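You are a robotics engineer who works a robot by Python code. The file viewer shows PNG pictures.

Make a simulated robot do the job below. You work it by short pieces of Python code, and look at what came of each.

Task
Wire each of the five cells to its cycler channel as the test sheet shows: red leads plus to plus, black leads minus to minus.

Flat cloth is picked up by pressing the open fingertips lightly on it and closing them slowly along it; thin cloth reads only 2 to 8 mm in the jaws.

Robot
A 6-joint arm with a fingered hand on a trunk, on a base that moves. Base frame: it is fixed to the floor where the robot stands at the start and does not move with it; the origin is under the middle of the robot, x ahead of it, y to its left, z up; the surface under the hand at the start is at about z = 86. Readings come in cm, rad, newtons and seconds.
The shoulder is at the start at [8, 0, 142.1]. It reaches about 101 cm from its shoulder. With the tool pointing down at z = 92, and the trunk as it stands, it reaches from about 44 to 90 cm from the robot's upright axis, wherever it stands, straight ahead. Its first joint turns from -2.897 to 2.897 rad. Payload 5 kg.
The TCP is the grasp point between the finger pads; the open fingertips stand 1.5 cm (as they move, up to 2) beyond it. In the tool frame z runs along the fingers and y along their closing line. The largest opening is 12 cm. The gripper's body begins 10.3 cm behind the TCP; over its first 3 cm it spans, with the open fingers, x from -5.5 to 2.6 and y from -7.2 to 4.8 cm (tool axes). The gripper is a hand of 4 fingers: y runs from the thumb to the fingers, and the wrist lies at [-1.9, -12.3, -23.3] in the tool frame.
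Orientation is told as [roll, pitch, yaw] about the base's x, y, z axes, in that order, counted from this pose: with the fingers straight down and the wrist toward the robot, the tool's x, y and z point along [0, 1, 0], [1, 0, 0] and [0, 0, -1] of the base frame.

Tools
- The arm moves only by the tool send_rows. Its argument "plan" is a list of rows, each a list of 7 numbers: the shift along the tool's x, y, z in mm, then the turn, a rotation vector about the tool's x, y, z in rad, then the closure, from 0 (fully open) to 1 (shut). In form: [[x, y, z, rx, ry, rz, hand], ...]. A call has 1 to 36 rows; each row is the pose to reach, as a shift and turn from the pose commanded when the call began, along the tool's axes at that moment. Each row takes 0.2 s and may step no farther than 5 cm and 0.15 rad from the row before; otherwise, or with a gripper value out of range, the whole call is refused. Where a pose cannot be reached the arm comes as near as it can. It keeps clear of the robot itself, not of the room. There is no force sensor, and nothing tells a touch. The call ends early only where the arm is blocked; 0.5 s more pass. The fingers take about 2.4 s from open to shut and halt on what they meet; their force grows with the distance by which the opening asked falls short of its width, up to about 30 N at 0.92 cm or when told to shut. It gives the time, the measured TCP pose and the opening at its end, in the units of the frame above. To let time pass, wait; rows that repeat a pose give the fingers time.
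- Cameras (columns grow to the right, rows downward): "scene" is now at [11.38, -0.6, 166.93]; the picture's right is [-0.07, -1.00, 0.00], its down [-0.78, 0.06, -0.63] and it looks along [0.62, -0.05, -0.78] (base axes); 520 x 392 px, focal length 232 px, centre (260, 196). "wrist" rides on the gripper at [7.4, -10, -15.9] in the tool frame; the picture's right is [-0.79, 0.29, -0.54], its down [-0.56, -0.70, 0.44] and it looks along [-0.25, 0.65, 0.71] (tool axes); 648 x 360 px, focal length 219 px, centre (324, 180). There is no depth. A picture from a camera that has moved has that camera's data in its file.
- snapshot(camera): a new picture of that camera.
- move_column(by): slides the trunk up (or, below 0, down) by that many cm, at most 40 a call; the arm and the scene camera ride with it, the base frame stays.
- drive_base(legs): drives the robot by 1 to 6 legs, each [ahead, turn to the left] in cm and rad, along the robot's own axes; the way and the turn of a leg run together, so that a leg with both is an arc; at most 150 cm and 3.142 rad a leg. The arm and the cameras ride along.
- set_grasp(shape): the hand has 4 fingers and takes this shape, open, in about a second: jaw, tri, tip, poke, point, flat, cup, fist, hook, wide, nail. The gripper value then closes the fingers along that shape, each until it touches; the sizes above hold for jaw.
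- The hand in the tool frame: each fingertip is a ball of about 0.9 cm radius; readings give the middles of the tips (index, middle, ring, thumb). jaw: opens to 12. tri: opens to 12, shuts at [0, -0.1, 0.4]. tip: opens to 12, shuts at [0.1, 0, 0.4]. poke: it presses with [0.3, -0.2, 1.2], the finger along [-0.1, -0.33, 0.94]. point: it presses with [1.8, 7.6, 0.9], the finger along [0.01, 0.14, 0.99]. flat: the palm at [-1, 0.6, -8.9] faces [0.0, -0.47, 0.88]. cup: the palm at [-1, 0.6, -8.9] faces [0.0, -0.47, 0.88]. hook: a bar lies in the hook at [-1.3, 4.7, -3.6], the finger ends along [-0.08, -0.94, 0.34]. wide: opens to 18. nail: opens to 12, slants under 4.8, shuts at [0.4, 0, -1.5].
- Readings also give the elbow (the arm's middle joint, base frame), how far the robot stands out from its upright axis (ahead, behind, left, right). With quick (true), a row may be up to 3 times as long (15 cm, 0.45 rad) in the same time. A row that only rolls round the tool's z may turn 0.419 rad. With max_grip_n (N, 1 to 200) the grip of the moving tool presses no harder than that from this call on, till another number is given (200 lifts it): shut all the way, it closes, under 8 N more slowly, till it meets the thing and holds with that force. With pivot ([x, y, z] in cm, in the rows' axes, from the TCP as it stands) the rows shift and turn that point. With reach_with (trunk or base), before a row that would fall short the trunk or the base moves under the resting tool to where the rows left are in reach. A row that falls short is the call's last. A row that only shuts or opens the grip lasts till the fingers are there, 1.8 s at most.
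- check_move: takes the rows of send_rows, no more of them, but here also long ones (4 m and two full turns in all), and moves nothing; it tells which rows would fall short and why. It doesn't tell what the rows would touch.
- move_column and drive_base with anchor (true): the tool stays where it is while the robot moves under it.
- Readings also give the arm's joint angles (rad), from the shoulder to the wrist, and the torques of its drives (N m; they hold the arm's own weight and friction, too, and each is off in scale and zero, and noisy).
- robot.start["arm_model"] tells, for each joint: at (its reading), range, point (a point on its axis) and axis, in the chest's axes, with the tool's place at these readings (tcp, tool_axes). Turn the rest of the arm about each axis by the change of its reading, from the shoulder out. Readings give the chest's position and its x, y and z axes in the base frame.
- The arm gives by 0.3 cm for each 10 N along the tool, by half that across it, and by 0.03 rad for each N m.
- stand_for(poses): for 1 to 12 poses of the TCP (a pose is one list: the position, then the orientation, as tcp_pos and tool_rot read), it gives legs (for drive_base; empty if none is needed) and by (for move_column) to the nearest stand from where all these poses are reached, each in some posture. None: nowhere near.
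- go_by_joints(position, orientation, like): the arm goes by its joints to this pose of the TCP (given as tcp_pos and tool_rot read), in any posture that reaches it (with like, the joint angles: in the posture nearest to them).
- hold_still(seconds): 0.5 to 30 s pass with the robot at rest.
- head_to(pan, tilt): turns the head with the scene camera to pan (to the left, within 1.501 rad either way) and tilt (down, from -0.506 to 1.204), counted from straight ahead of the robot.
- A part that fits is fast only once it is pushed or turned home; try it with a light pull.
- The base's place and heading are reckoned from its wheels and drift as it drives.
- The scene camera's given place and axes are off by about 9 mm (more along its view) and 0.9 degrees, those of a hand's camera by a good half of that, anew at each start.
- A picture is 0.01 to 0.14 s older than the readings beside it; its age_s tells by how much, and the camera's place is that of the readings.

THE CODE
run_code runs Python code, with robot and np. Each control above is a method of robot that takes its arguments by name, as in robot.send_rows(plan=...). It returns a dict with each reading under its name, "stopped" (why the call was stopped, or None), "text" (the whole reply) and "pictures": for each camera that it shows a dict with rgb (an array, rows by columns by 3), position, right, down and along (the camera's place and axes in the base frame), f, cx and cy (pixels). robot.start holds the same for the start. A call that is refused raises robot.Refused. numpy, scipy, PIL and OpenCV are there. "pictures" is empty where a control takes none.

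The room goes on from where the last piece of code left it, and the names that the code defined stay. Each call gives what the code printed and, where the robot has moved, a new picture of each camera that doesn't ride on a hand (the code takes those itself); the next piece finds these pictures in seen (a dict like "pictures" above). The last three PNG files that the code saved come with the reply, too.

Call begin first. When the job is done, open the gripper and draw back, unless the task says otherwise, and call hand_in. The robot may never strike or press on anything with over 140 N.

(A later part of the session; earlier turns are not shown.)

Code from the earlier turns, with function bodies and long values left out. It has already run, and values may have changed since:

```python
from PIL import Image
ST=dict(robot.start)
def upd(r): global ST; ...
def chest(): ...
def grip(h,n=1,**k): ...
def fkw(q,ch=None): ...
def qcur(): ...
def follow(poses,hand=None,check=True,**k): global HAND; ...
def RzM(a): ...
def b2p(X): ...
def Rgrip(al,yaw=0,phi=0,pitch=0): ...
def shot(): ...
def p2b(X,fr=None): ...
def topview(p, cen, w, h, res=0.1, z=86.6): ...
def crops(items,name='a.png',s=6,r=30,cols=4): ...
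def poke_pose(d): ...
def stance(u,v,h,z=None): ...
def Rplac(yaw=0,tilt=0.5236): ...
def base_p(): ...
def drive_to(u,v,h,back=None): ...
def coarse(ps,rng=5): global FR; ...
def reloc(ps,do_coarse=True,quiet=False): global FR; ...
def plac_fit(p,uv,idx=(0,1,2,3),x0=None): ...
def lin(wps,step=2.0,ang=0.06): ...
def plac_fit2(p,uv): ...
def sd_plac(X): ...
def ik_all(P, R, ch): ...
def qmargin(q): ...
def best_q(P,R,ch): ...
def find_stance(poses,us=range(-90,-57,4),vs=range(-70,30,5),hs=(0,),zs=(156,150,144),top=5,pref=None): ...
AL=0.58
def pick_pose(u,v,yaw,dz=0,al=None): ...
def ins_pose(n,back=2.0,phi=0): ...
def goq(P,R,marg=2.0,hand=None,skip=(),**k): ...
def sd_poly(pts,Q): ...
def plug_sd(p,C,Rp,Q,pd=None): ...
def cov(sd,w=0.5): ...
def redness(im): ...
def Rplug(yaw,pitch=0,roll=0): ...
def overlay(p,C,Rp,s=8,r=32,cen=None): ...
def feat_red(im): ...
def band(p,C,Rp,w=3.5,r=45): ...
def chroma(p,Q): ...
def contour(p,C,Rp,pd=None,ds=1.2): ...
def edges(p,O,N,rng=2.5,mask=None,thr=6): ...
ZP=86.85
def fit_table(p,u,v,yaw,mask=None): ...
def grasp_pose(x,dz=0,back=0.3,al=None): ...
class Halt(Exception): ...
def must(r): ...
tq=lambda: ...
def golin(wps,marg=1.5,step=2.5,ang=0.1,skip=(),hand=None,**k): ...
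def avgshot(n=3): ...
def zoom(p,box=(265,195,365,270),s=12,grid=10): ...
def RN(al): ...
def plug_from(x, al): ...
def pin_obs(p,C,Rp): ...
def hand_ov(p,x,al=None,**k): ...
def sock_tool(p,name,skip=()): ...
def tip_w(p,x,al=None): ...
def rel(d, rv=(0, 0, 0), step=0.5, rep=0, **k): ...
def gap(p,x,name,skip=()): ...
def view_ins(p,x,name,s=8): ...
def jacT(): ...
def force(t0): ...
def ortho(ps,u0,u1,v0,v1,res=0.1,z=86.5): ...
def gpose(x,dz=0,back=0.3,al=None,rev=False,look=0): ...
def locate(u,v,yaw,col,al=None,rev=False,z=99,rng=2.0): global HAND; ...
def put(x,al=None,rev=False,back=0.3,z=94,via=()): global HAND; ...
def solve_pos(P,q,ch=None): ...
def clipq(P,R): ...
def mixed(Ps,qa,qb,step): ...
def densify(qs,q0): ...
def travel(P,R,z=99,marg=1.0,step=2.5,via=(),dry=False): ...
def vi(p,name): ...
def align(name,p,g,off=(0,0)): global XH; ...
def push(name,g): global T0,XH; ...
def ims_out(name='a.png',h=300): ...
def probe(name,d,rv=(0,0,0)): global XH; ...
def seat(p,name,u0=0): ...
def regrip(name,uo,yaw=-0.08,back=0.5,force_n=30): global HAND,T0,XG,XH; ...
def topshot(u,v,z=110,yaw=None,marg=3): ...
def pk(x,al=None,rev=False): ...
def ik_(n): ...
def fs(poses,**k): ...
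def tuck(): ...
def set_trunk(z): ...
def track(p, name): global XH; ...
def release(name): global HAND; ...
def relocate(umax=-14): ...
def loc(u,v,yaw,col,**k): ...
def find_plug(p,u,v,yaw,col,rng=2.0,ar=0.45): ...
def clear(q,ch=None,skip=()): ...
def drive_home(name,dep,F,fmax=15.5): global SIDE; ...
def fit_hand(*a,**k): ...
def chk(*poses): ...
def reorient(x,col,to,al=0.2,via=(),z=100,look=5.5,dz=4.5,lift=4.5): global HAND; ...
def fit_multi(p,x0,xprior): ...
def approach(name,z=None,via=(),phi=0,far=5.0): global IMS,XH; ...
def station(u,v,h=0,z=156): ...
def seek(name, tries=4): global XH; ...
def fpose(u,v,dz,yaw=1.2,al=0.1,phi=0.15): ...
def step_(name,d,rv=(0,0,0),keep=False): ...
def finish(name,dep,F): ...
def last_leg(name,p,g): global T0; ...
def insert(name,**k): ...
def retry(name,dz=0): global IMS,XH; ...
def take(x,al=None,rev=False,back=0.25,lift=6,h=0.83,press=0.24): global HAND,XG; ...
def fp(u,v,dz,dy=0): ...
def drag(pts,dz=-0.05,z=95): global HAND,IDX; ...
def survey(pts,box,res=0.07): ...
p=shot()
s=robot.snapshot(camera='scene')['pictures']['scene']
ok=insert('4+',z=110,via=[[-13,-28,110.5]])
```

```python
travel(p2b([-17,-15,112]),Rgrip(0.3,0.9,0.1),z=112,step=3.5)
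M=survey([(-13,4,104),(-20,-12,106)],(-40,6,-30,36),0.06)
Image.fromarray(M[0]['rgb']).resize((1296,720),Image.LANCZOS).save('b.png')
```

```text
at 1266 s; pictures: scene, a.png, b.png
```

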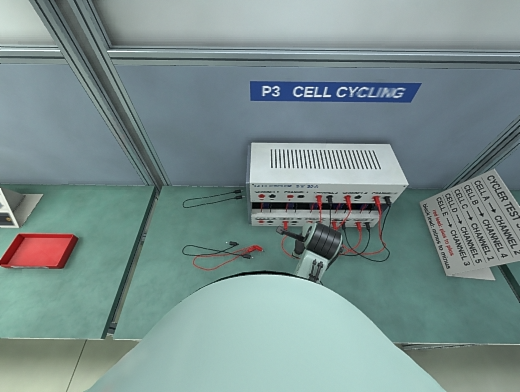

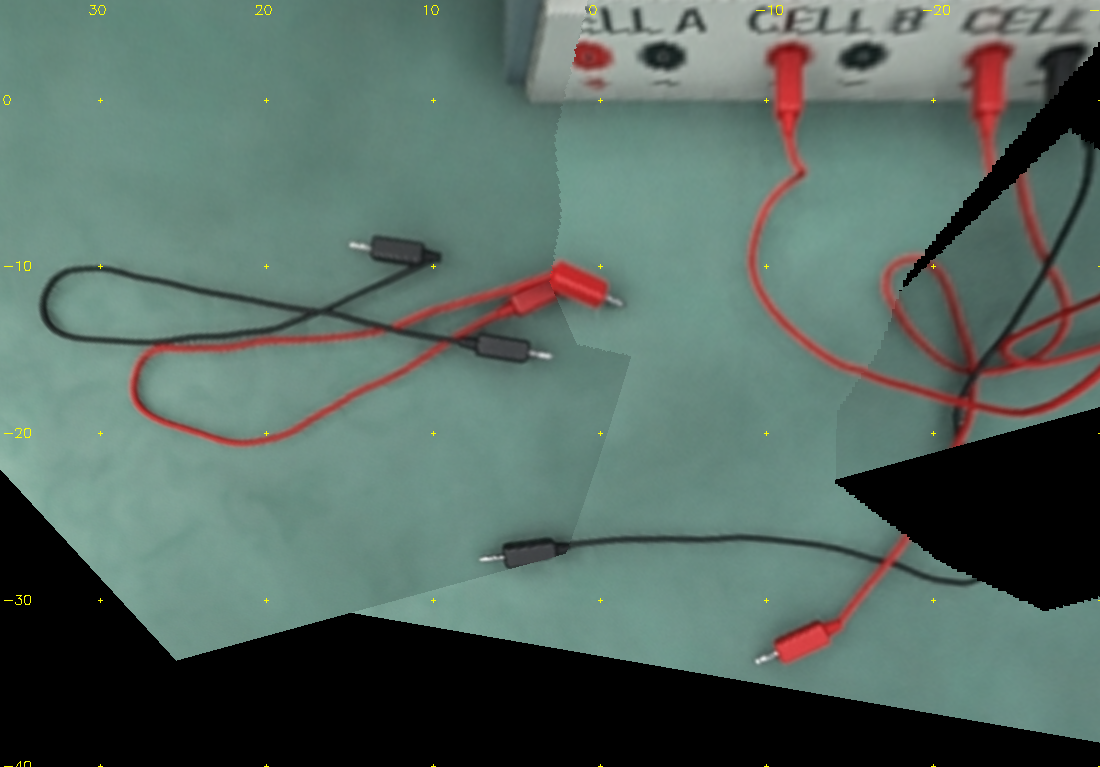

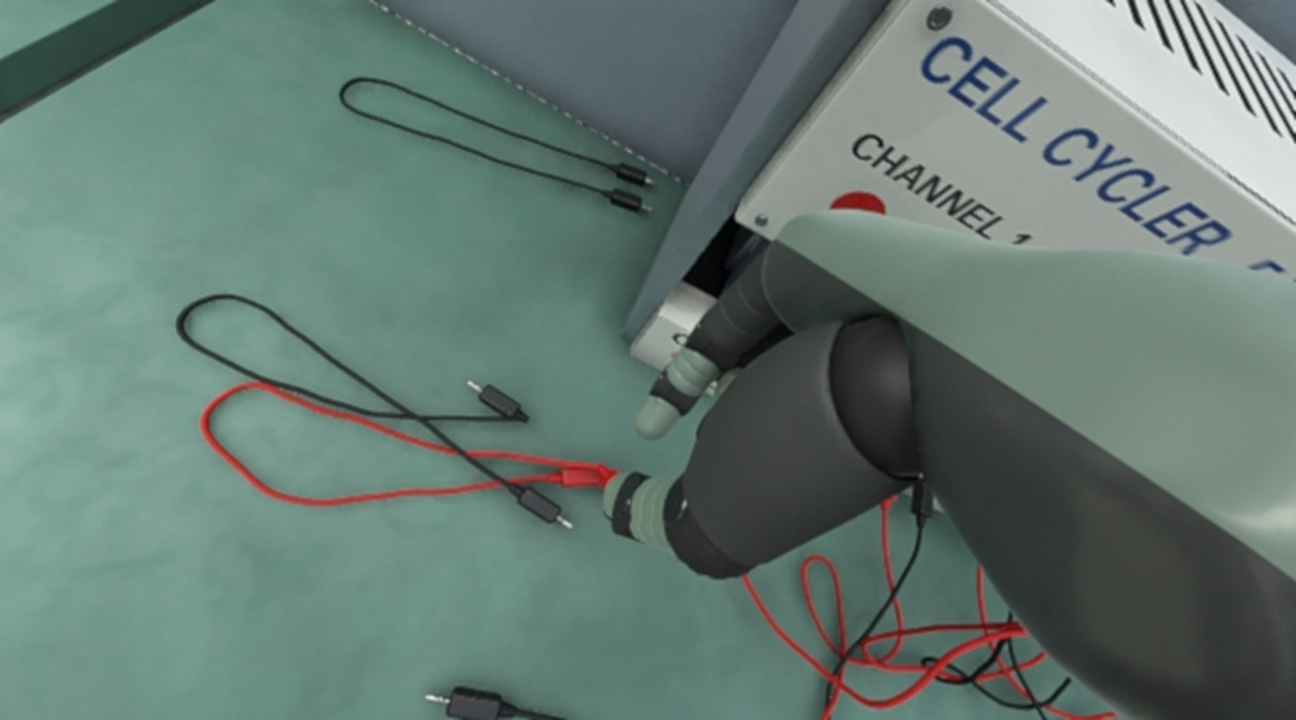

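```python
x=np.array([-9.0,12.1,1.43])
chk(*(pk(x)+ik_('4-')+ik_('B-')))
x=loc(*x,'k',z=98)
```

```text
(array([ 0.05, -0.15,  1.56,  0.6 , -0.74, -0.01]), np.float64(0.77), {'cycler': (4.3, 'fing')})
(array([ 0.22, -0.17,  1.71,  0.64, -0.94, -0.09]), np.float64(0.59), {'cycler': (4.3, 'fing')})
(array([ 0.58,  0.21,  1.8 , -0.29, -1.22,  1.18]), np.float64(3.14), {'cycler': (0.9, 'tip'), 'leads': (2.2, 'fing')})
(array([ 0.68,  0.08,  1.97, -0.21, -1.24,  1.08]), np.float64(2.33), {'leads': (4.0, 'tip')})
(array([ 0.08,  0.01,  1.48, -0.74, -1.01,  1.95]), np.float64(2.02), {'cycler': (0.9, 'tip'), 'leads': (2.4, 'hand')})
(array([ 0.1 , -0.16,  1.66, -0.73, -1.  ,  1.93]), np.float64(0.63), {'leads': (5.8, 'fing')})
plug [-9.08 12.21  1.44] score 1.23 edges 47 0.14
at 1270 s; pictures: scene, c.png
```

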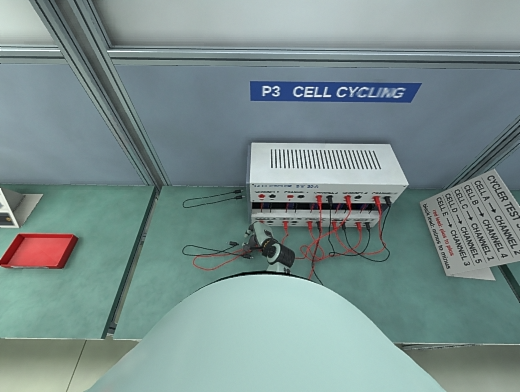

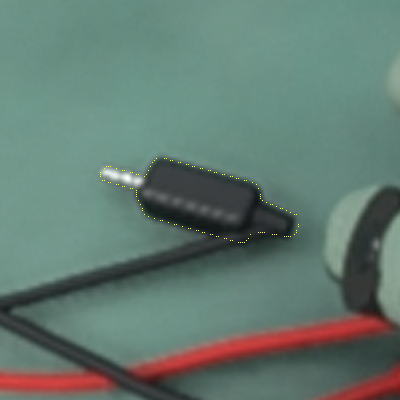

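```python
drag([(-10.6,15.4),(-15.8,14.0)])
M=survey([(-13,6,101)],(-30,2,-6,36),0.04)
```

```text
10 rows
at 1280 s; pictures: scene, b.png, a.png
```

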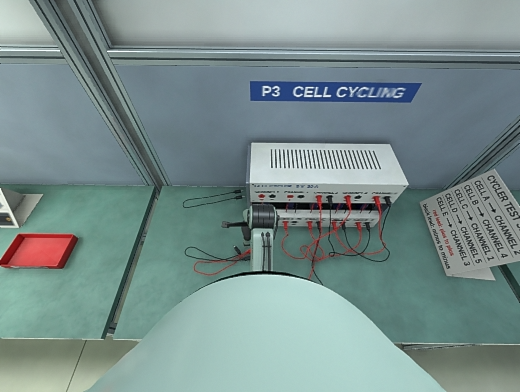

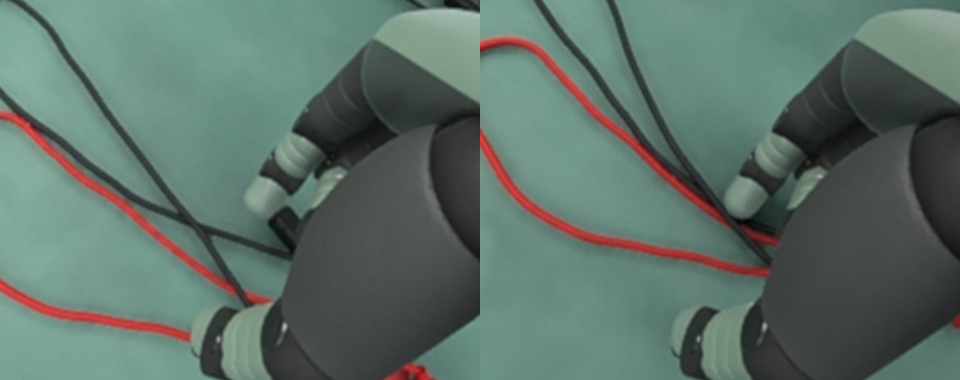

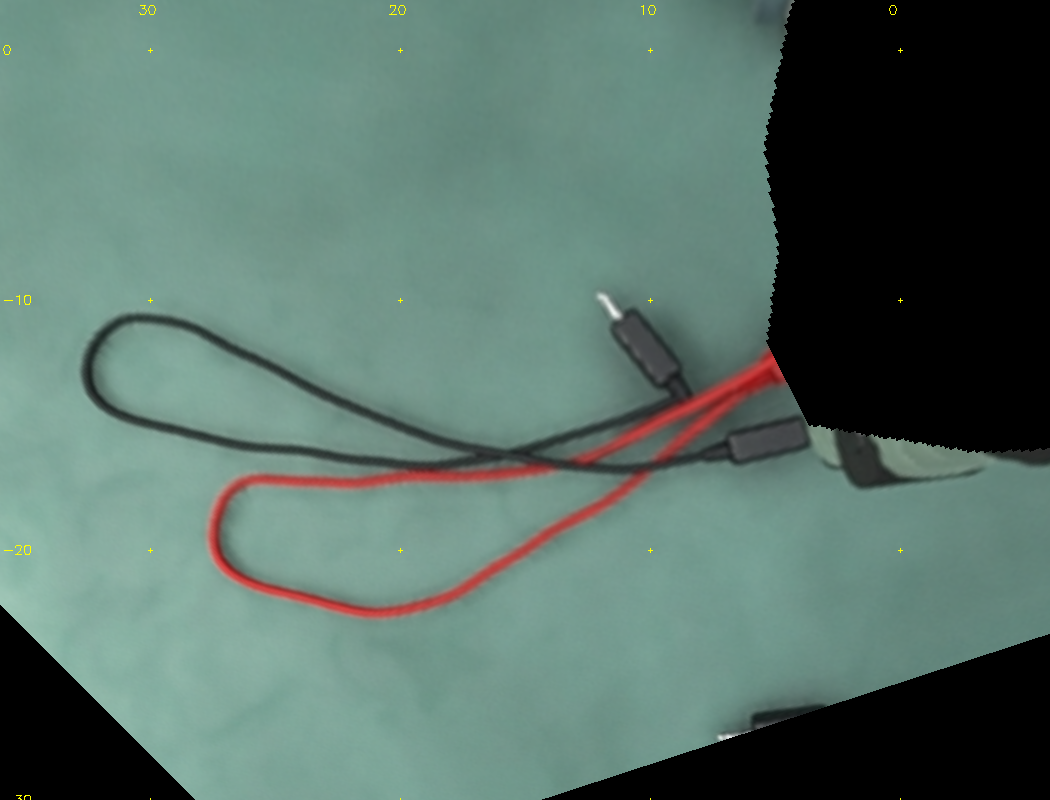

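```python
x=loc(-11.9,10.1,0.67,'k',z=97); p=take(x)
```

```text
CHECK: would fall short: row 15, 16, 17, 18, 19, 20, 21, 22, 23, 24, 25, 26 (row 15: the arm would meet the robot's body; short by 0.4 cm and 0.07 rad; no clear posture reaches the last pose from here; it does with the base -10.0 cm ahead and 0.0 to the left; it does with the tool turned by [0.367, 0.244, 
Traceback (most recent call last):
  File "code75", line 3, in loc
    x,p=locate(u,v,yaw,col,**k); Image.fromarray(overlay(p,p2b([x[0],x[1],ZP]),Rplug(x[2]),s=4,r=50)).save('c.png'); return x
        ~~~~~~^^^^^^^^^^^^^^^^^
  File "code58", line 39, in locate
    travel(*gpose(x,4.5,0,al,rev,look=5.5),z=z); p=avgshot(2); x=find_plug(p,*x,col,rng=rng)
    ~~~~~~^^^^^^^^^^^^^^^^^^^^^^^^^^^^^^^^^^^^^
  File "code61", line 39, in travel
    return must(follow([fkw(q) for q in qs[:-1]]+[(P,R)]))
  File "code47", line 4, in must
    if r is None or r is False or (isinstance(r,dict) and r['stopped']): raise Halt('move failed')
                                                                         ^^^^^^^^^^^^^^^^^^^^^^^^^
Halt: move failed
at 1280 s; pictures: scene
```

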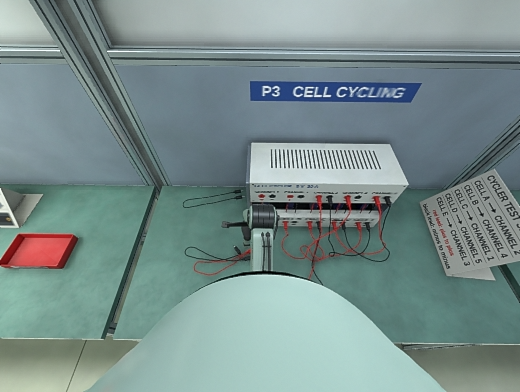

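```python
x=np.array([-11.9,10.1,0.67])
fs(pk(x)+ik_('4-')+ik_('B-'),us=range(-86,-62,4),vs=range(-30,20,5))
for u in (-70,-74,-78):
    ch=stance(u,0.7,0,156); print(u,[None if best_q(*a,ch) is None else round(qmargin(best_q(*a,ch)),1) for a in pk(x)+ik_('4-')+ik_('B-')+ik_('A+')+ik_('2+')])
```

```text
(np.float64(1.9), -82, -5, 0, 144) [[-0.3, 0.2, 1.5, -0.5, -1.0, 1.6], [0.3, 0.7, 1.4, -0.5, -1.4, 1.4], [-0.0, 0.5, 1.1, -0.7, -1.2, 1.9]]
(np.float64(1.9), -82, 0, 0, 144) [[-0.2, 0.1, 1.6, -0.4, -1.0, 1.4], [0.4, 0.7, 1.3, -0.4, -1.3, 1.3], [0.0, 0.5, 1.1, -0.7, -1.1, 1.9]]
(np.float64(1.84), -82, -10, 0, 144) [[-0.4, 0.2, 1.5, -0.6, -1.1, 1.7], [0.2, 0.7, 1.4, -0.5, -1.4, 1.4], [-0.1, 0.5, 1.1, -0.8, -1.2, 2.0]]
(np.float64(1.84), -82, 5, 0, 144) [[-0.1, 0.1, 1.6, -0.4, -1.0, 1.3], [0.5, 0.8, 1.2, -0.4, -1.2, 1.3], [0.1, 0.5, 1.1, -0.7, -1.1, 1.8]]
-70 [np.float64(1.1), np.float64(-0.0), np.float64(3.0), np.float64(3.2), np.float64(2.2), np.float64(2.2), np.float64(2.0), np.float64(2.5), np.float64(2.2), np.float64(2.0)]
-74 [np.float64(1.6), np.float64(0.7), np.float64(2.6), np.float64(3.1), np.float64(1.7), np.float64(2.4), np.float64(1.6), np.float64(2.3), np.float64(2.3), np.float64(2.1)]
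-78 [np.float64(1.5), np.float64(1.5), np.float64(2.2), np.float64(2.9), np.float64(1.2), np.float64(2.1), np.float64(1.0), np.float64(1.9), np.float64(2.5), np.float64(2.2)]
at 1280 s; pictures: none, as the robot has not moved
```

```python
r=upd(robot.drive_base(legs=[[-13,0]])); print(r['stopped'],base_p())
relocate(-17); print(base_p())
x=loc(-11.9,10.1,0.67,'k',z=103); p=take(x)
```

```text
None [-74.81   0.03  -0.01]
coarse 22.2 [ 0.  -0.5  0. ]
reloc n 15 rms 0.05 dFR [0.12, 0.002, -0.001]
[-74.92  -0.02  -0.01]
plug [-12.16  10.08   0.69] score 1.26 edges 48 0.2
gap 0.89 1.16 XG [ 0.5   0.03 -0.58] zraw -0.66 [0.27, 1.1, 0.59] [0.1, -1.58, 0.3]
at 1299 s; pictures: scene, c.png, b.png
```

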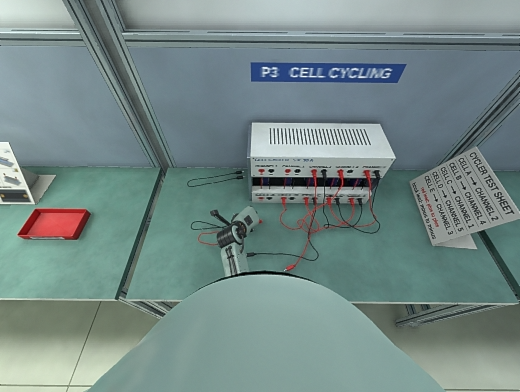

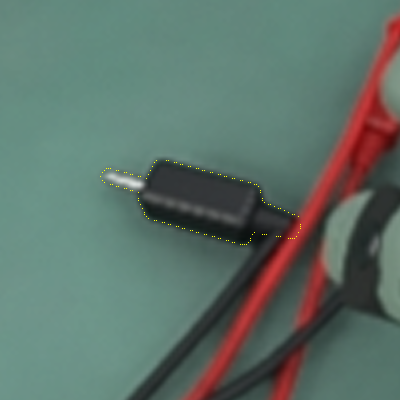

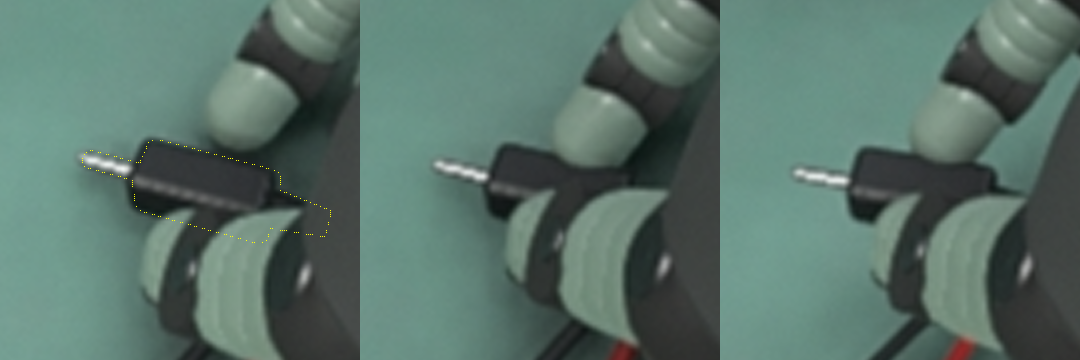

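```python
ok=insert('4-',z=109,via=[[-17,-8,110],[-16,-35,110.5]]); print(ok)
if ok: rel([-9,0,2],step=2.5)
```

```text
inhand [ 0.67  0.2  -0.52  0.04  0.    0.02] 25.2
far [ 4.78 -0.33  0.18] ['4-']
  inhand [ 0.648  0.218 -0.525  0.045  0.005  0.006] nE 18 0 rms 0.25 yaw_f 0.084 mid [ 0.366  0.275 -0.221]
near [1.16 0.03 0.02] ['4-']
last [ 0.54 -0.01 -0.08] [ 0.5   0.25 -0.54  0.05  0.   -0.  ]
  d [0.94, 0.0, 0.0] depth 0.19 [-0.14 -0.25] tcp [ -3.08 -36.61 110.42] F [-1. -0. -1.] yp [0.05 0.  ] gap 0.77 
  d [0.25, 0.0, 0.0] depth 0.53 [-0.11 -0.24] tcp [ -2.76 -36.61 110.41] F [ 1. -1.  1.] yp [ 0.03 -0.  ] gap 0.79 
  d [0.4, 0.0, -0.02] depth 0.64 [-0.06 -0.07] tcp [ -2.64 -36.67 110.27] F [ 4. -2. -0.] yp [0.04 0.  ] gap 0.8 
  d [0.4, 0.09, -0.07] depth 0.80 [-0.02 -0.07] tcp [ -2.37 -36.55 110.23] F [ 8. -2. -2.] yp [ 0.05 -0.01] gap 0.79 
  d [0.4, 0.09, -0.07] depth 1.55 [-0.14 -0.06] tcp [ -1.98 -36.62 110.24] F [ 7. -0.  0.] yp [ 0.02 -0.02] gap 0.79 
  d [0.4, 0.0, -0.02] depth 1.48 [-0.08 -0.24] tcp [ -2.05 -36.33 110.33] F [12. -1.  1.] yp [ 0.02 -0.03] gap 0.79 
  d [0.4, 0.0, -0.02] depth 1.62 [-0.15 -0.34] tcp [ -1.79 -36.5  110.42] F [17. -2. -3.] yp [ 0.05 -0.03] gap 0.79 
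SEAT 4- [-0.11  0.14 -0.02 -0.   -0.    0.07] 29
-0.11144468078198978
at 1326 s; pictures: scene, a.png
```

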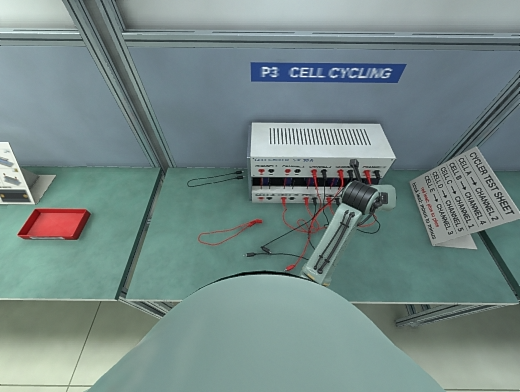

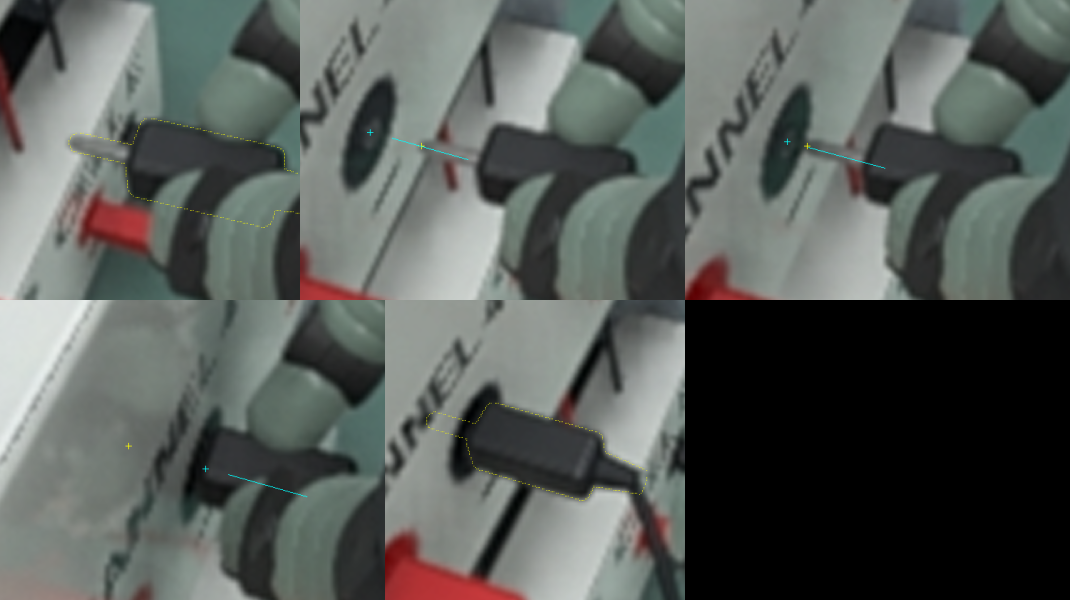

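```python
travel(p2b([-20,-18,112]),Rgrip(0.3,0.9,0.1),z=112,step=3.5)
M=survey([(-21,-8,104),(-14,4,104)],(-42,4,-28,34),0.055)
Image.fromarray(M[0]['rgb']).resize((1296,720),Image.LANCZOS).save('b.png')
```

```text
at 1333 s; pictures: scene, a.png, b.png
```

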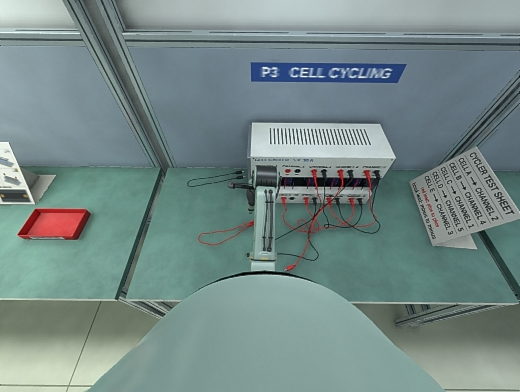

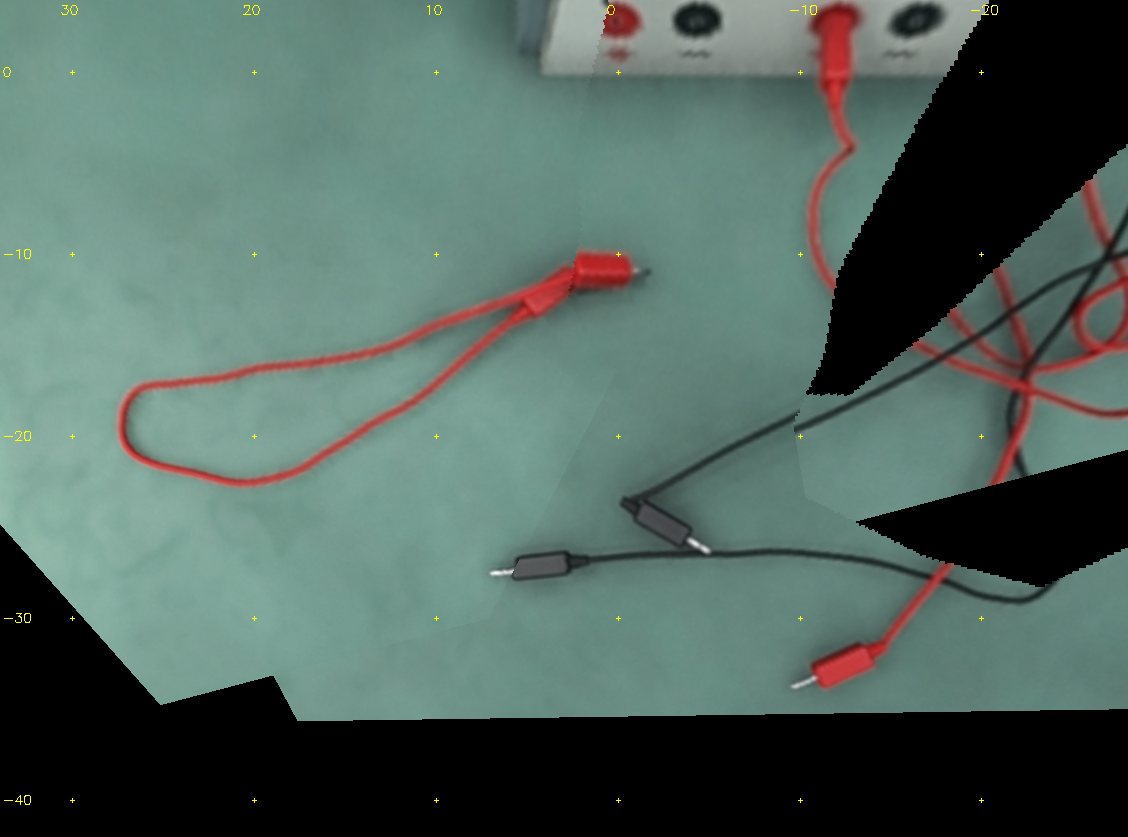

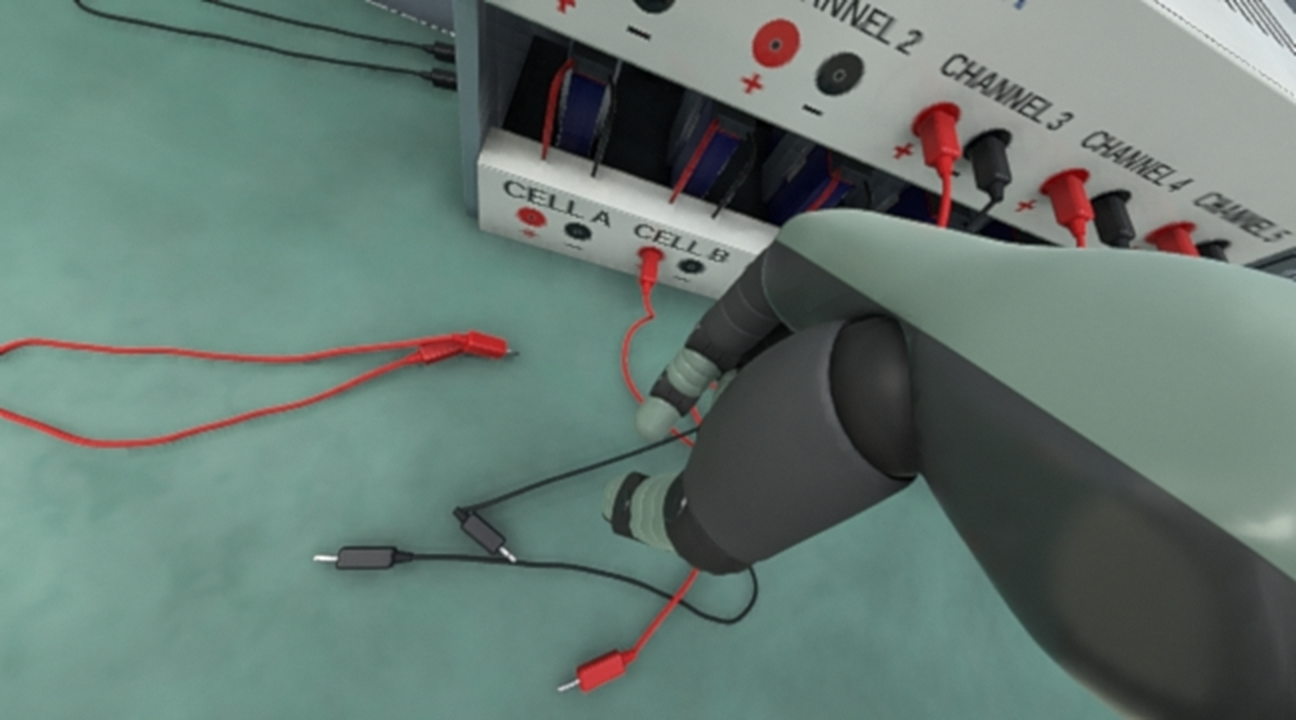

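```python
x=np.array([-24.8,-2.4,4.18])
fs(pk(x),us=range(-82,-57,4),vs=range(-70,0,5),hs=(0,0.3))
chk(*pk(x,0.2,True))
for to in ([-22,4,0.2],[-20,6,0.0],[-18,0,-0.2],[-26,10,0.4]): print(to); chk(gpose(np.array(to),0,0.3,0.2,True),*pk(np.array(to)))
```

```text
(np.float64(0.23), -58, -30, 0.3, 156) [[-0.3, 0.6, 0.6, 0.4, -1.9, -1.8]]
(np.float64(0.21), -66, -15, 0, 156) [[-0.4, 0.6, 0.5, 0.2, -1.9, -2.1]]
(np.float64(0.07), -58, -25, 0, 156) [[-0.6, 0.5, 0.7, 0.4, -2.0, -1.8]]
(np.float64(0.02), -66, -15, 0.3, 156) [[-0.0, 0.6, 0.5, 0.2, -1.9, -2.1]]
(array([ 0.07, -0.23,  1.75, -0.17, -0.87,  0.6 ]), np.float64(0.14), {})
(array([ 0.26, -0.29,  1.93, -0.01, -0.97,  0.34]), np.float64(-0.32), {})
[-22, 4, 0.2]
(array([ 0.13,  0.47,  0.87,  0.55, -1.73, -1.85]), np.float64(1.12), {})
(array([-0.43, -0.15,  1.56, -0.84, -1.17,  2.25]), np.float64(0.8), {})
(array([-0.48, -0.29,  1.81, -0.82, -1.28,  2.2 ]), np.float64(-0.23), {})
[-20, 6, 0.0]
(array([ 0.12,  0.46,  0.89,  0.62, -1.62, -1.68]), np.float64(1.35), {})
(array([-0.51,  0.  ,  1.4 , -0.85, -1.38,  2.45]), np.float64(1.88), {})
(array([-0.59, -0.13,  1.67, -0.84, -1.53,  2.4 ]), np.float64(0.95), {})
[-18, 0, -0.2]
(array([ 0.25,  0.48,  0.85,  0.64, -1.57, -1.63]), np.float64(1.24), {})
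(array([-0.38,  0.07,  1.32, -0.85, -1.42,  2.5 ]), np.float64(1.98), {})
(array([-0.46, -0.06,  1.6 , -0.84, -1.58,  2.44]), np.float64(1.48), {})
[-26, 10, 0.4]
(array([-0.02,  0.39,  1.01,  0.54, -1.8 , -1.87]), np.float64(0.83), {})
(array([-0.6 , -0.23,  1.63, -0.84, -1.14,  2.24]), np.float64(0.27), {})
(array([-0.65, -0.38,  1.87, -0.82, -1.24,  2.19]), np.float64(-0.64), {})
at 1333 s; pictures: none, as the robot has not moved
```

```python
def mg(P,R,ch=None):
    q=best_q(P,R,chest() if ch is None else ch); return -9 if q is None else round(float(qmargin(q)),1)
for st in [(-75,0,0,156),(-81,0,0,148)]:
  ch=stance(*st); print(st)
  for al in (0.3,0.15,0,-0.15):
    print(al,[(y,mg(*gpose(np.array([-23,-2,y]),0,0.3,al),ch)) for y in (-1.8,-1.4,-1.0,0,1.04,1.5,2.5,3.2,3.7,4.18,4.5)])
```

```text
(-75, 0, 0, 156)
0.3 [(-1.8, 0.2), (-1.4, -0.2), (-1.0, 0.4), (0, 1.7), (1.04, 0.3), (1.5, 1.0), (2.5, 1.9), (3.2, 0.9), (3.7, -9), (4.18, -9), (4.5, 0.2)]
0.15 [(-1.8, 0.4), (-1.4, -0.5), (-1.0, 0.2), (0, 1.7), (1.04, 0.5), (1.5, 0.9), (2.5, 2.2), (3.2, 1.1), (3.7, 0.7), (4.18, 0.6), (4.5, 0.4)]
0 [(-1.8, 0.2), (-1.4, -0.0), (-1.0, 0.1), (0, 1.3), (1.04, 0.9), (1.5, 0.8), (2.5, 2.5), (3.2, 1.3), (3.7, 0.7), (4.18, 0.4), (4.5, 0.1)]
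-0.15 [(-1.8, -0.2), (-1.4, 0.1), (-1.0, 0.1), (0, 1.0), (1.04, 1.3), (1.5, 0.8), (2.5, 1.9), (3.2, 1.5), (3.7, 0.8), (4.18, 0.3), (4.5, -0.3)]
(-81, 0, 0, 148)
0.3 [(-1.8, -0.1), (-1.4, -0.4), (-1.0, -0.2), (0, 1.6), (1.04, 1.4), (1.5, 2.0), (2.5, 1.5), (3.2, 0.7), (3.7, -9), (4.18, -9), (4.5, -0.0)]
0.15 [(-1.8, -0.0), (-1.4, -0.3), (-1.0, -0.3), (0, 1.2), (1.04, 1.7), (1.5, 2.0), (2.5, 1.7), (3.2, 0.7), (3.7, 0.3), (4.18, 0.1), (4.5, -0.1)]
0 [(-1.8, -0.2), (-1.4, -0.3), (-1.0, -0.4), (0, 0.8), (1.04, 2.1), (1.5, 1.9), (2.5, 2.0), (3.2, 0.8), (3.7, 0.2), (4.18, -0.1), (4.5, -0.2)]
-0.15 [(-1.8, -0.3), (-1.4, -0.3), (-1.0, -0.4), (0, 0.5), (1.04, 2.5), (1.5, 2.0), (2.5, 2.5), (3.2, 1.0), (3.7, 0.3), (4.18, -0.1), (4.5, -0.3)]
at 1333 s; pictures: none, as the robot has not moved
```

```python
chk(*pk(x,0.15))
for to in ([-18.5,0,1.45],[-18.5,0,1.8],[-18,2,2.0]): print(to); chk(gpose(np.array(to),0,0.3,0.15),gpose(np.array(to),5,0.3,0.15),*pk(np.array(to)))
travel(*gpose(x,4.5,0,0.15,look=5.5),z=100,dry=True)
```

```text
(array([ 0.07,  0.53,  0.77,  0.18, -1.94, -2.62]), np.float64(0.27), {'cycler': (5.8, 'fore')})
(array([-0.01,  0.58,  0.83,  0.24, -2.03, -2.51]), np.float64(-0.09), {'cycler': (3.1, 'fore')})
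[-18.5, 0, 1.45]
(array([ 0.13, -0.04,  1.58,  0.16, -0.89, -0.01]), np.float64(1.61), {})
(array([ 0.13, -0.05,  1.74,  0.14, -1.04,  0.02]), np.float64(1.53), {})
(array([ 0.37,  0.01,  1.39,  0.78, -0.95, -0.37]), np.float64(1.98), {})
(array([ 0.51,  0.02,  1.51,  0.77, -1.14, -0.37]), np.float64(2.05), {})
[-18.5, 0, 1.8]
(array([ 0.22,  0.03,  1.5 ,  0.45, -1.02, -0.54]), np.float64(2.18), {})
(array([ 0.22,  0.02,  1.66,  0.42, -1.16, -0.47]), np.float64(2.1), {})
(array([ 0.41,  0.18,  1.18,  0.86, -1.21, -0.7 ]), np.float64(2.07), {})
(array([ 0.5 ,  0.24,  1.24,  0.84, -1.35, -0.67]), np.float64(2.22), {})
[-18, 2, 2.0]
(array([ 0.21,  0.09,  1.43,  0.53, -1.1 , -0.73]), np.float64(2.65), {})
(array([ 0.21,  0.08,  1.59,  0.5 , -1.23, -0.65]), np.float64(2.56), {})
(array([ 0.37,  0.29,  1.03,  0.87, -1.29, -0.84]), np.float64(1.7), {})
(array([ 0.44,  0.36,  1.06,  0.85, -1.41, -0.81]), np.float64(1.77), {})
Traceback (most recent call last):
  File "code142", line 3, in <module>
    travel(*gpose(x,4.5,0,0.15,look=5.5),z=100,dry=True)
    ~~~~~~^^^^^^^^^^^^^^^^^^^^^^^^^^^^^^^^^^^^^^^^^^^^^^
  File "code61", line 32, in travel
    if abs(q1[5])>2.0 or abs(q1[6])>2.99: raise Halt('goal beyond joint limits %s'%q1)
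                                          ^^^^^^^^^^^^^^^^^^^^^^^^^^^^^^^^^^^^^^^^^^^^
Halt: goal beyond joint limits [-0.01  0.58  0.    0.83  0.24 -2.03 -2.51]
at 1333 s; pictures: none, as the robot has not moved
```

```python
HAND=0.83
travel(*gpose(np.array([x[0],x[1],3.3]),4.5,0,0.15,look=5.5),z=100); p=avgshot(2); x=find_plug(p,*x,'k')
Image.fromarray(overlay(p,p2b([x[0],x[1],ZP]),Rplug(x[2]),s=4,r=50)).save('c.png')
chk(gpose(x,3,0.3,0.15),gpose(x,0,0.3,0.15))
```

```text
plug [-24.64  -2.33   4.19] score 1.19 edges 51 0.29
(array([ 0.07,  0.5 ,  0.91,  0.18, -2.06, -2.6 ]), np.float64(-0.2), {'cycler': (5.6, 'fore')})
(array([ 0.07,  0.55,  0.75,  0.17, -1.94, -2.63]), np.float64(0.29), {'cycler': (5.6, 'fore')})
at 1339 s; pictures: scene, c.png
```

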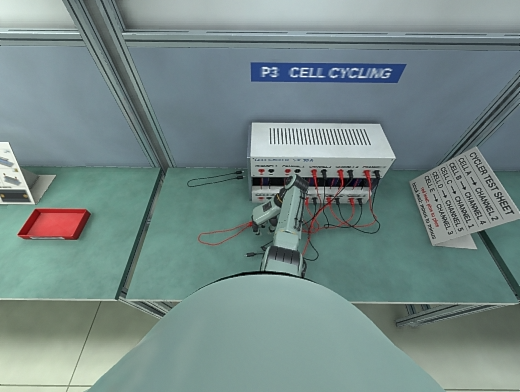

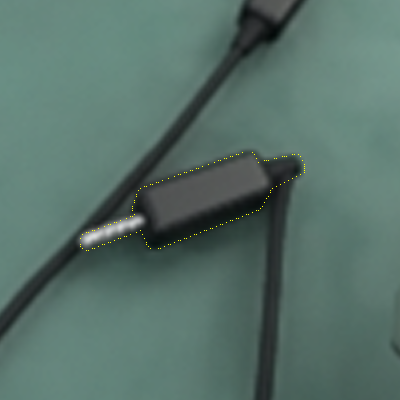

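```python
grip(0.86,2)
Pq,Rq=gpose(x,3,0.3,0.15); Rq=fkw(clipq(Pq,Rq))[1]
travel(Pq,Rq,z=90,marg=0.5,step=1.5)
p=take(x,al=0.15,back=0.3,lift=3,h=0.86,press=0.1)
```

```text
Traceback (most recent call last):
  File "code144", line 4, in <module>
    p=take(x,al=0.15,back=0.3,lift=3,h=0.86,press=0.1)
  File "code114", line 12, in take
    must(follow(lin([g(min(1.5,lift))],step=0.5)+[gc(d) for d in np.arange(3,lift+.1,1.5)],check=False)); p3=shot()
         ~~~~~~^^^^^^^^^^^^^^^^^^^^^^^^^^^^^^^^^^^^^^^^^^^^^^^^^^^^^^^^^^^^^^^^^^^^^^^^^^^^^^^^^^^^^^^^
  File "code14", line 22, in follow
    r=send(rows,**k)
  File "code5", line 3, in send
    r=upd(robot.send_rows(plan=plan,**k))
          ~~~~~~~~~~~~~~~^^^^^^^^^^^^^^^
Refused: row 4 steps farther than a row can; nothing moved
at 1348 s; pictures: scene
```

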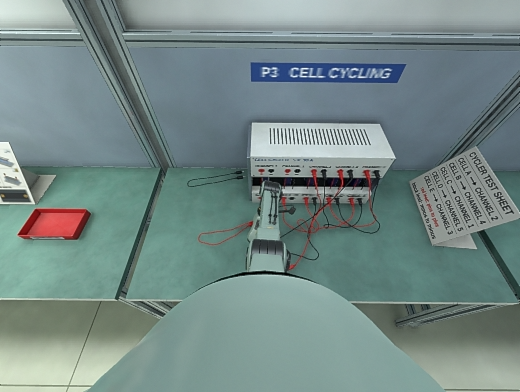

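```python
print(ST['finger_gap'])
must(follow(lin([gpose(x,1.3,0.3,0.15)],step=0.5),check=False)); p=shot(); print(ST['finger_gap'],qcur())
Image.fromarray(zoom(p,(220,150,400,310),5,0)).save('b.png')
```

```text
0.44
0.43 [ 0.06  0.52  0.    0.82  0.17 -1.98 -2.61]
at 1350 s; pictures: scene, b.png
```

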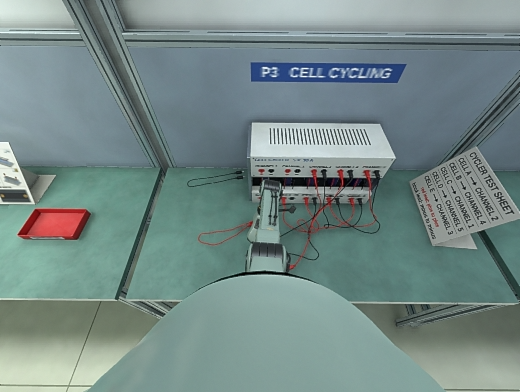

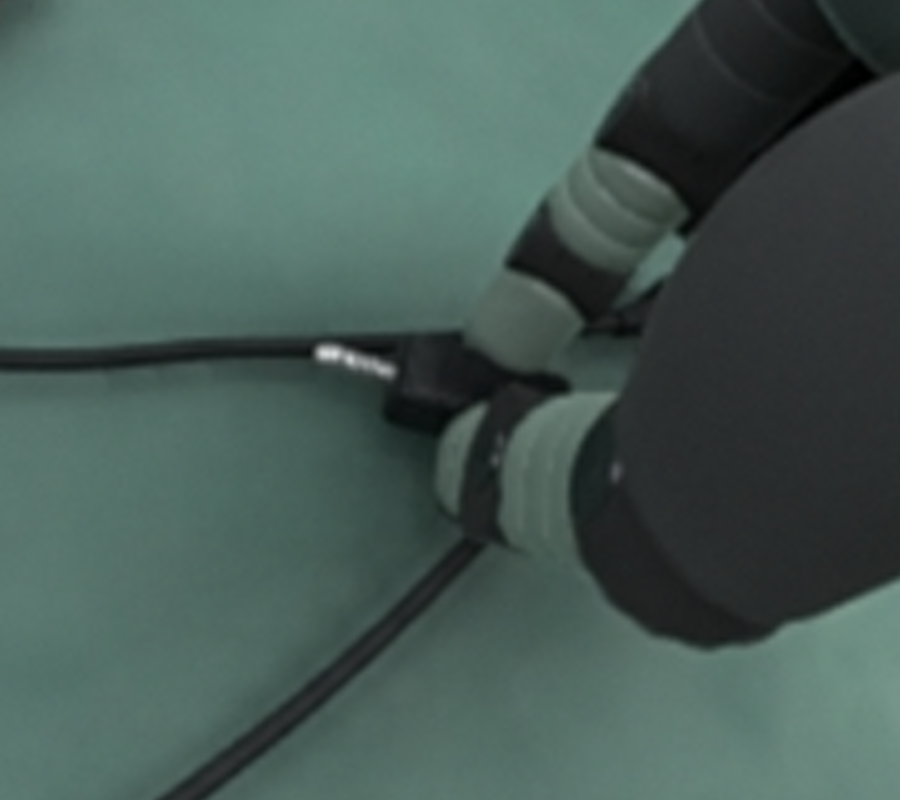

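```python
golin([gpose(np.array([-24,-2.3,3.6]),2.4,0.3,0.15),gpose(np.array([-22,-3,2.6]),3.5,0.3,0.15),gpose(np.array([-19.5,-3,1.7]),3.0,0.3,0.15)],marg=0.3,step=1.5,ang=0.1)
p=shot(); print(ST['finger_gap']); Image.fromarray(zoom(p,(190,130,430,340),4,0)).save('b.png')
```

```text
0.42
at 1356 s; pictures: scene, b.png
```

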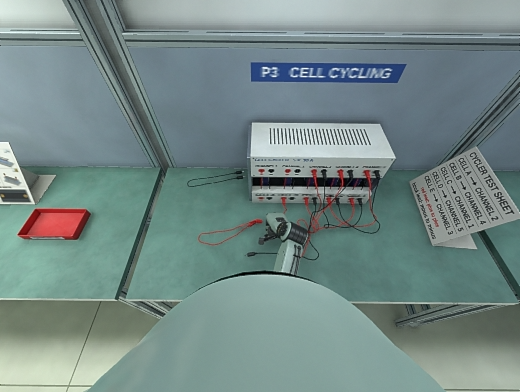

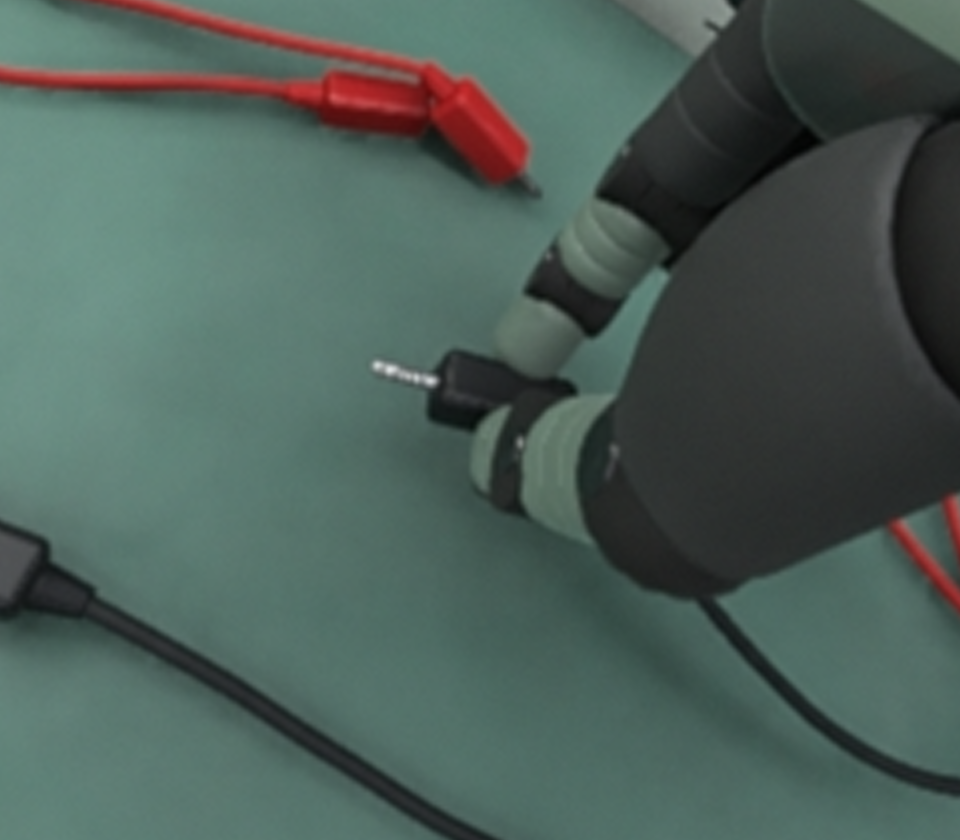

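```python
to=np.array([-19.5,0,1.7]); put(to,al=0.15,z=89.5)
x=loc(*to,'k',z=93); p=take(x)
```

```text
plug [-19.56  -0.15   1.85] score 1.31 edges 50 0.24
gap 0.76 0.8 XG [ 0.64 -0.19 -0.55] zraw -0.6 [0.25, 1.15, 0.52] [0.02, -1.55, 0.33]
at 1371 s; pictures: scene, c.png, b.png
```

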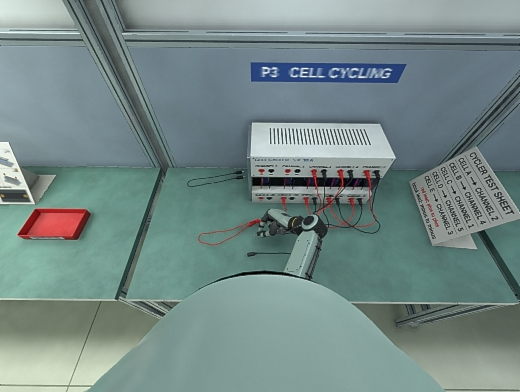

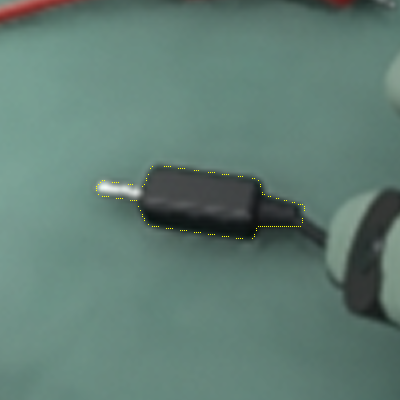

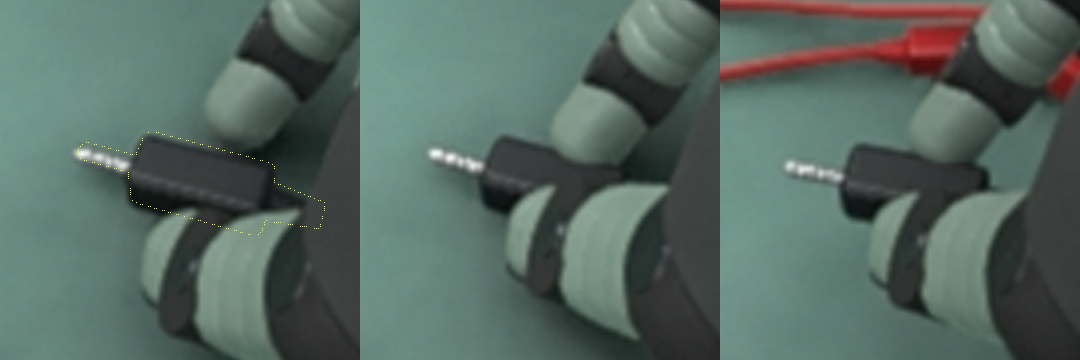

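```python
travel(p2b([-14,-8,94.5]),Rgrip(AL,0.2),z=94,step=2.0)
ok=insert('B-',z=93); print(ok)
if ok: rel([-3,2,8],step=2.5)
```

```text
inhand [ 0.65  0.2  -0.5  -0.02  0.    0.03] 30.0
far [ 5.15 -0.23 -0.07] ['B-']
  inhand [ 0.762  0.079 -0.476 -0.01   0.003  0.034] nE 20 7 rms 0.63 yaw_f 0.058 mid [ 0.382  0.235 -0.21 ]
near [1.11 0.05 0.01] ['B-']
last [0.57 0.05 0.05] [ 0.66  0.25 -0.52  0.01 -0.01  0.02]
  d [0.97, 0.0, 0.0] depth 0.36 [-0.04  0.12] tcp [ -3.26 -15.04  90.54] F [3. 2. 0.] yp [ 0.03 -0.01] gap 0.72 
  d [0.25, 0.0, 0.0] depth 0.49 [-0.06 -0.09] tcp [ -3.03 -14.99  90.75] F [2. 2. 1.] yp [ 0.03 -0.01] gap 0.68 
  d [0.4, 0.0, -0.02] depth 0.66 [0.04 0.06] tcp [ -2.98 -14.99  90.6 ] F [ 8.  1. -1.] yp [ 0.03 -0.  ] gap 0.68 
  d [0.4, 0.09, -0.07] depth 0.78 [0.03 0.13] tcp [ -2.82 -15.05  90.6 ] F [13.  1. -2.] yp [ 0.02 -0.  ] gap 0.68 
  d [0.1, 0.25, 0.0] depth 0.95 [0.   0.06] tcp [ -2.63 -14.8   90.62] F [13.  3. -3.] yp [ 0.01 -0.01] gap 0.68 
  d [0.15, 0.1, -0.25] depth 0.82 [-0.12 -0.  ] tcp [ -2.63 -14.72  90.62] F [13.  4. -5.] yp [ 0.03 -0.02] gap 0.74 
  d [0.15, 0.15, 0.0] depth 0.94 [0.11 0.03] tcp [ -2.56 -14.67  90.53] F [16.  5. -6.] yp [ 0.03 -0.02] gap 0.73 
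  d [0.1, 0.0, 0.45] depth 1.50 [-0.02 -0.13] tcp [ -2.13 -14.69  90.73] F [11.  5. -2.] yp [ 0.04 -0.02] gap 0.72 
  d [0.35, -0.1, 0.0] depth 1.60 [-0.03 -0.1 ] tcp [ -2.08 -14.71  90.73] F [16.  3. -3.] yp [ 0.05 -0.01] gap 0.74 
SEAT B- [-0.1  -0.01  0.01 -0.    0.    0.15] 34
-0.09623557990785515
at 1401 s; pictures: scene, a.png
```

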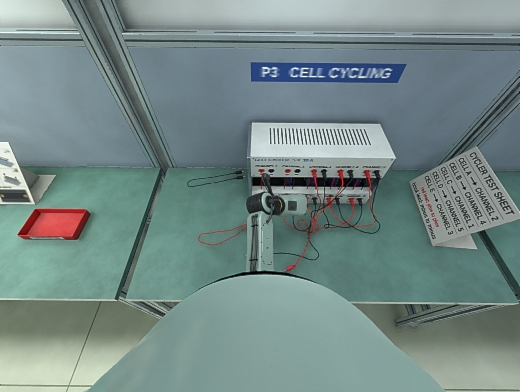

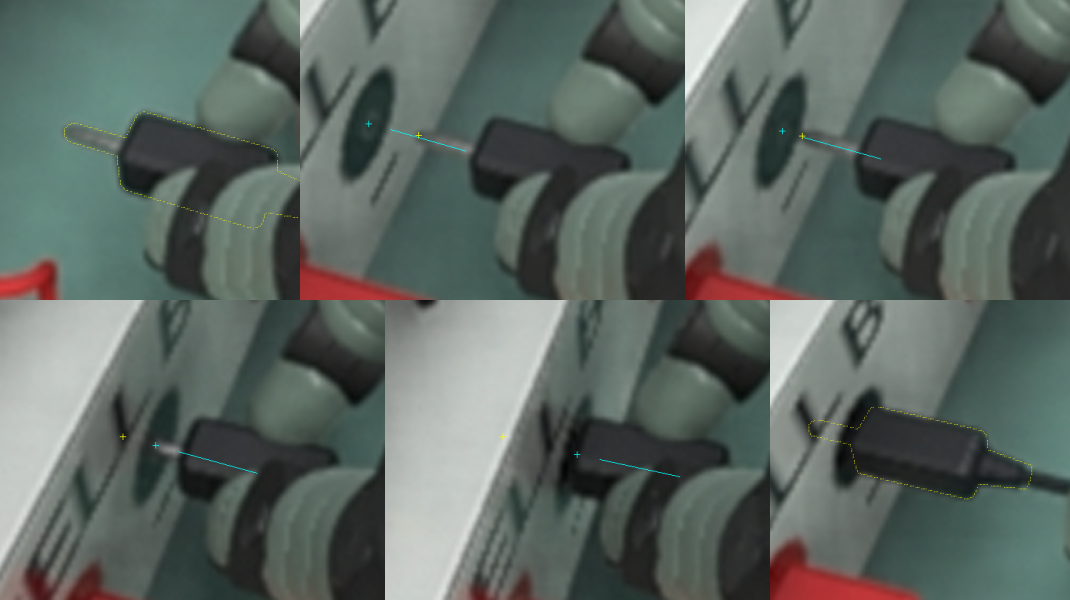

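```python
travel(p2b([-16,-4,102]),Rgrip(0.4,0.6,0.1),z=100,step=3)
M=survey([(-15,4,102)],(-36,2,-8,34),0.045)
for pts in ([(-16.3,11.5),(-24,13.5),(-33,15)],):
    print([mg(*fp(*a,0)) for a in pts])
```

```text
[2.7, 1.3, -0.2]
at 1407 s; pictures: scene, a.png
```

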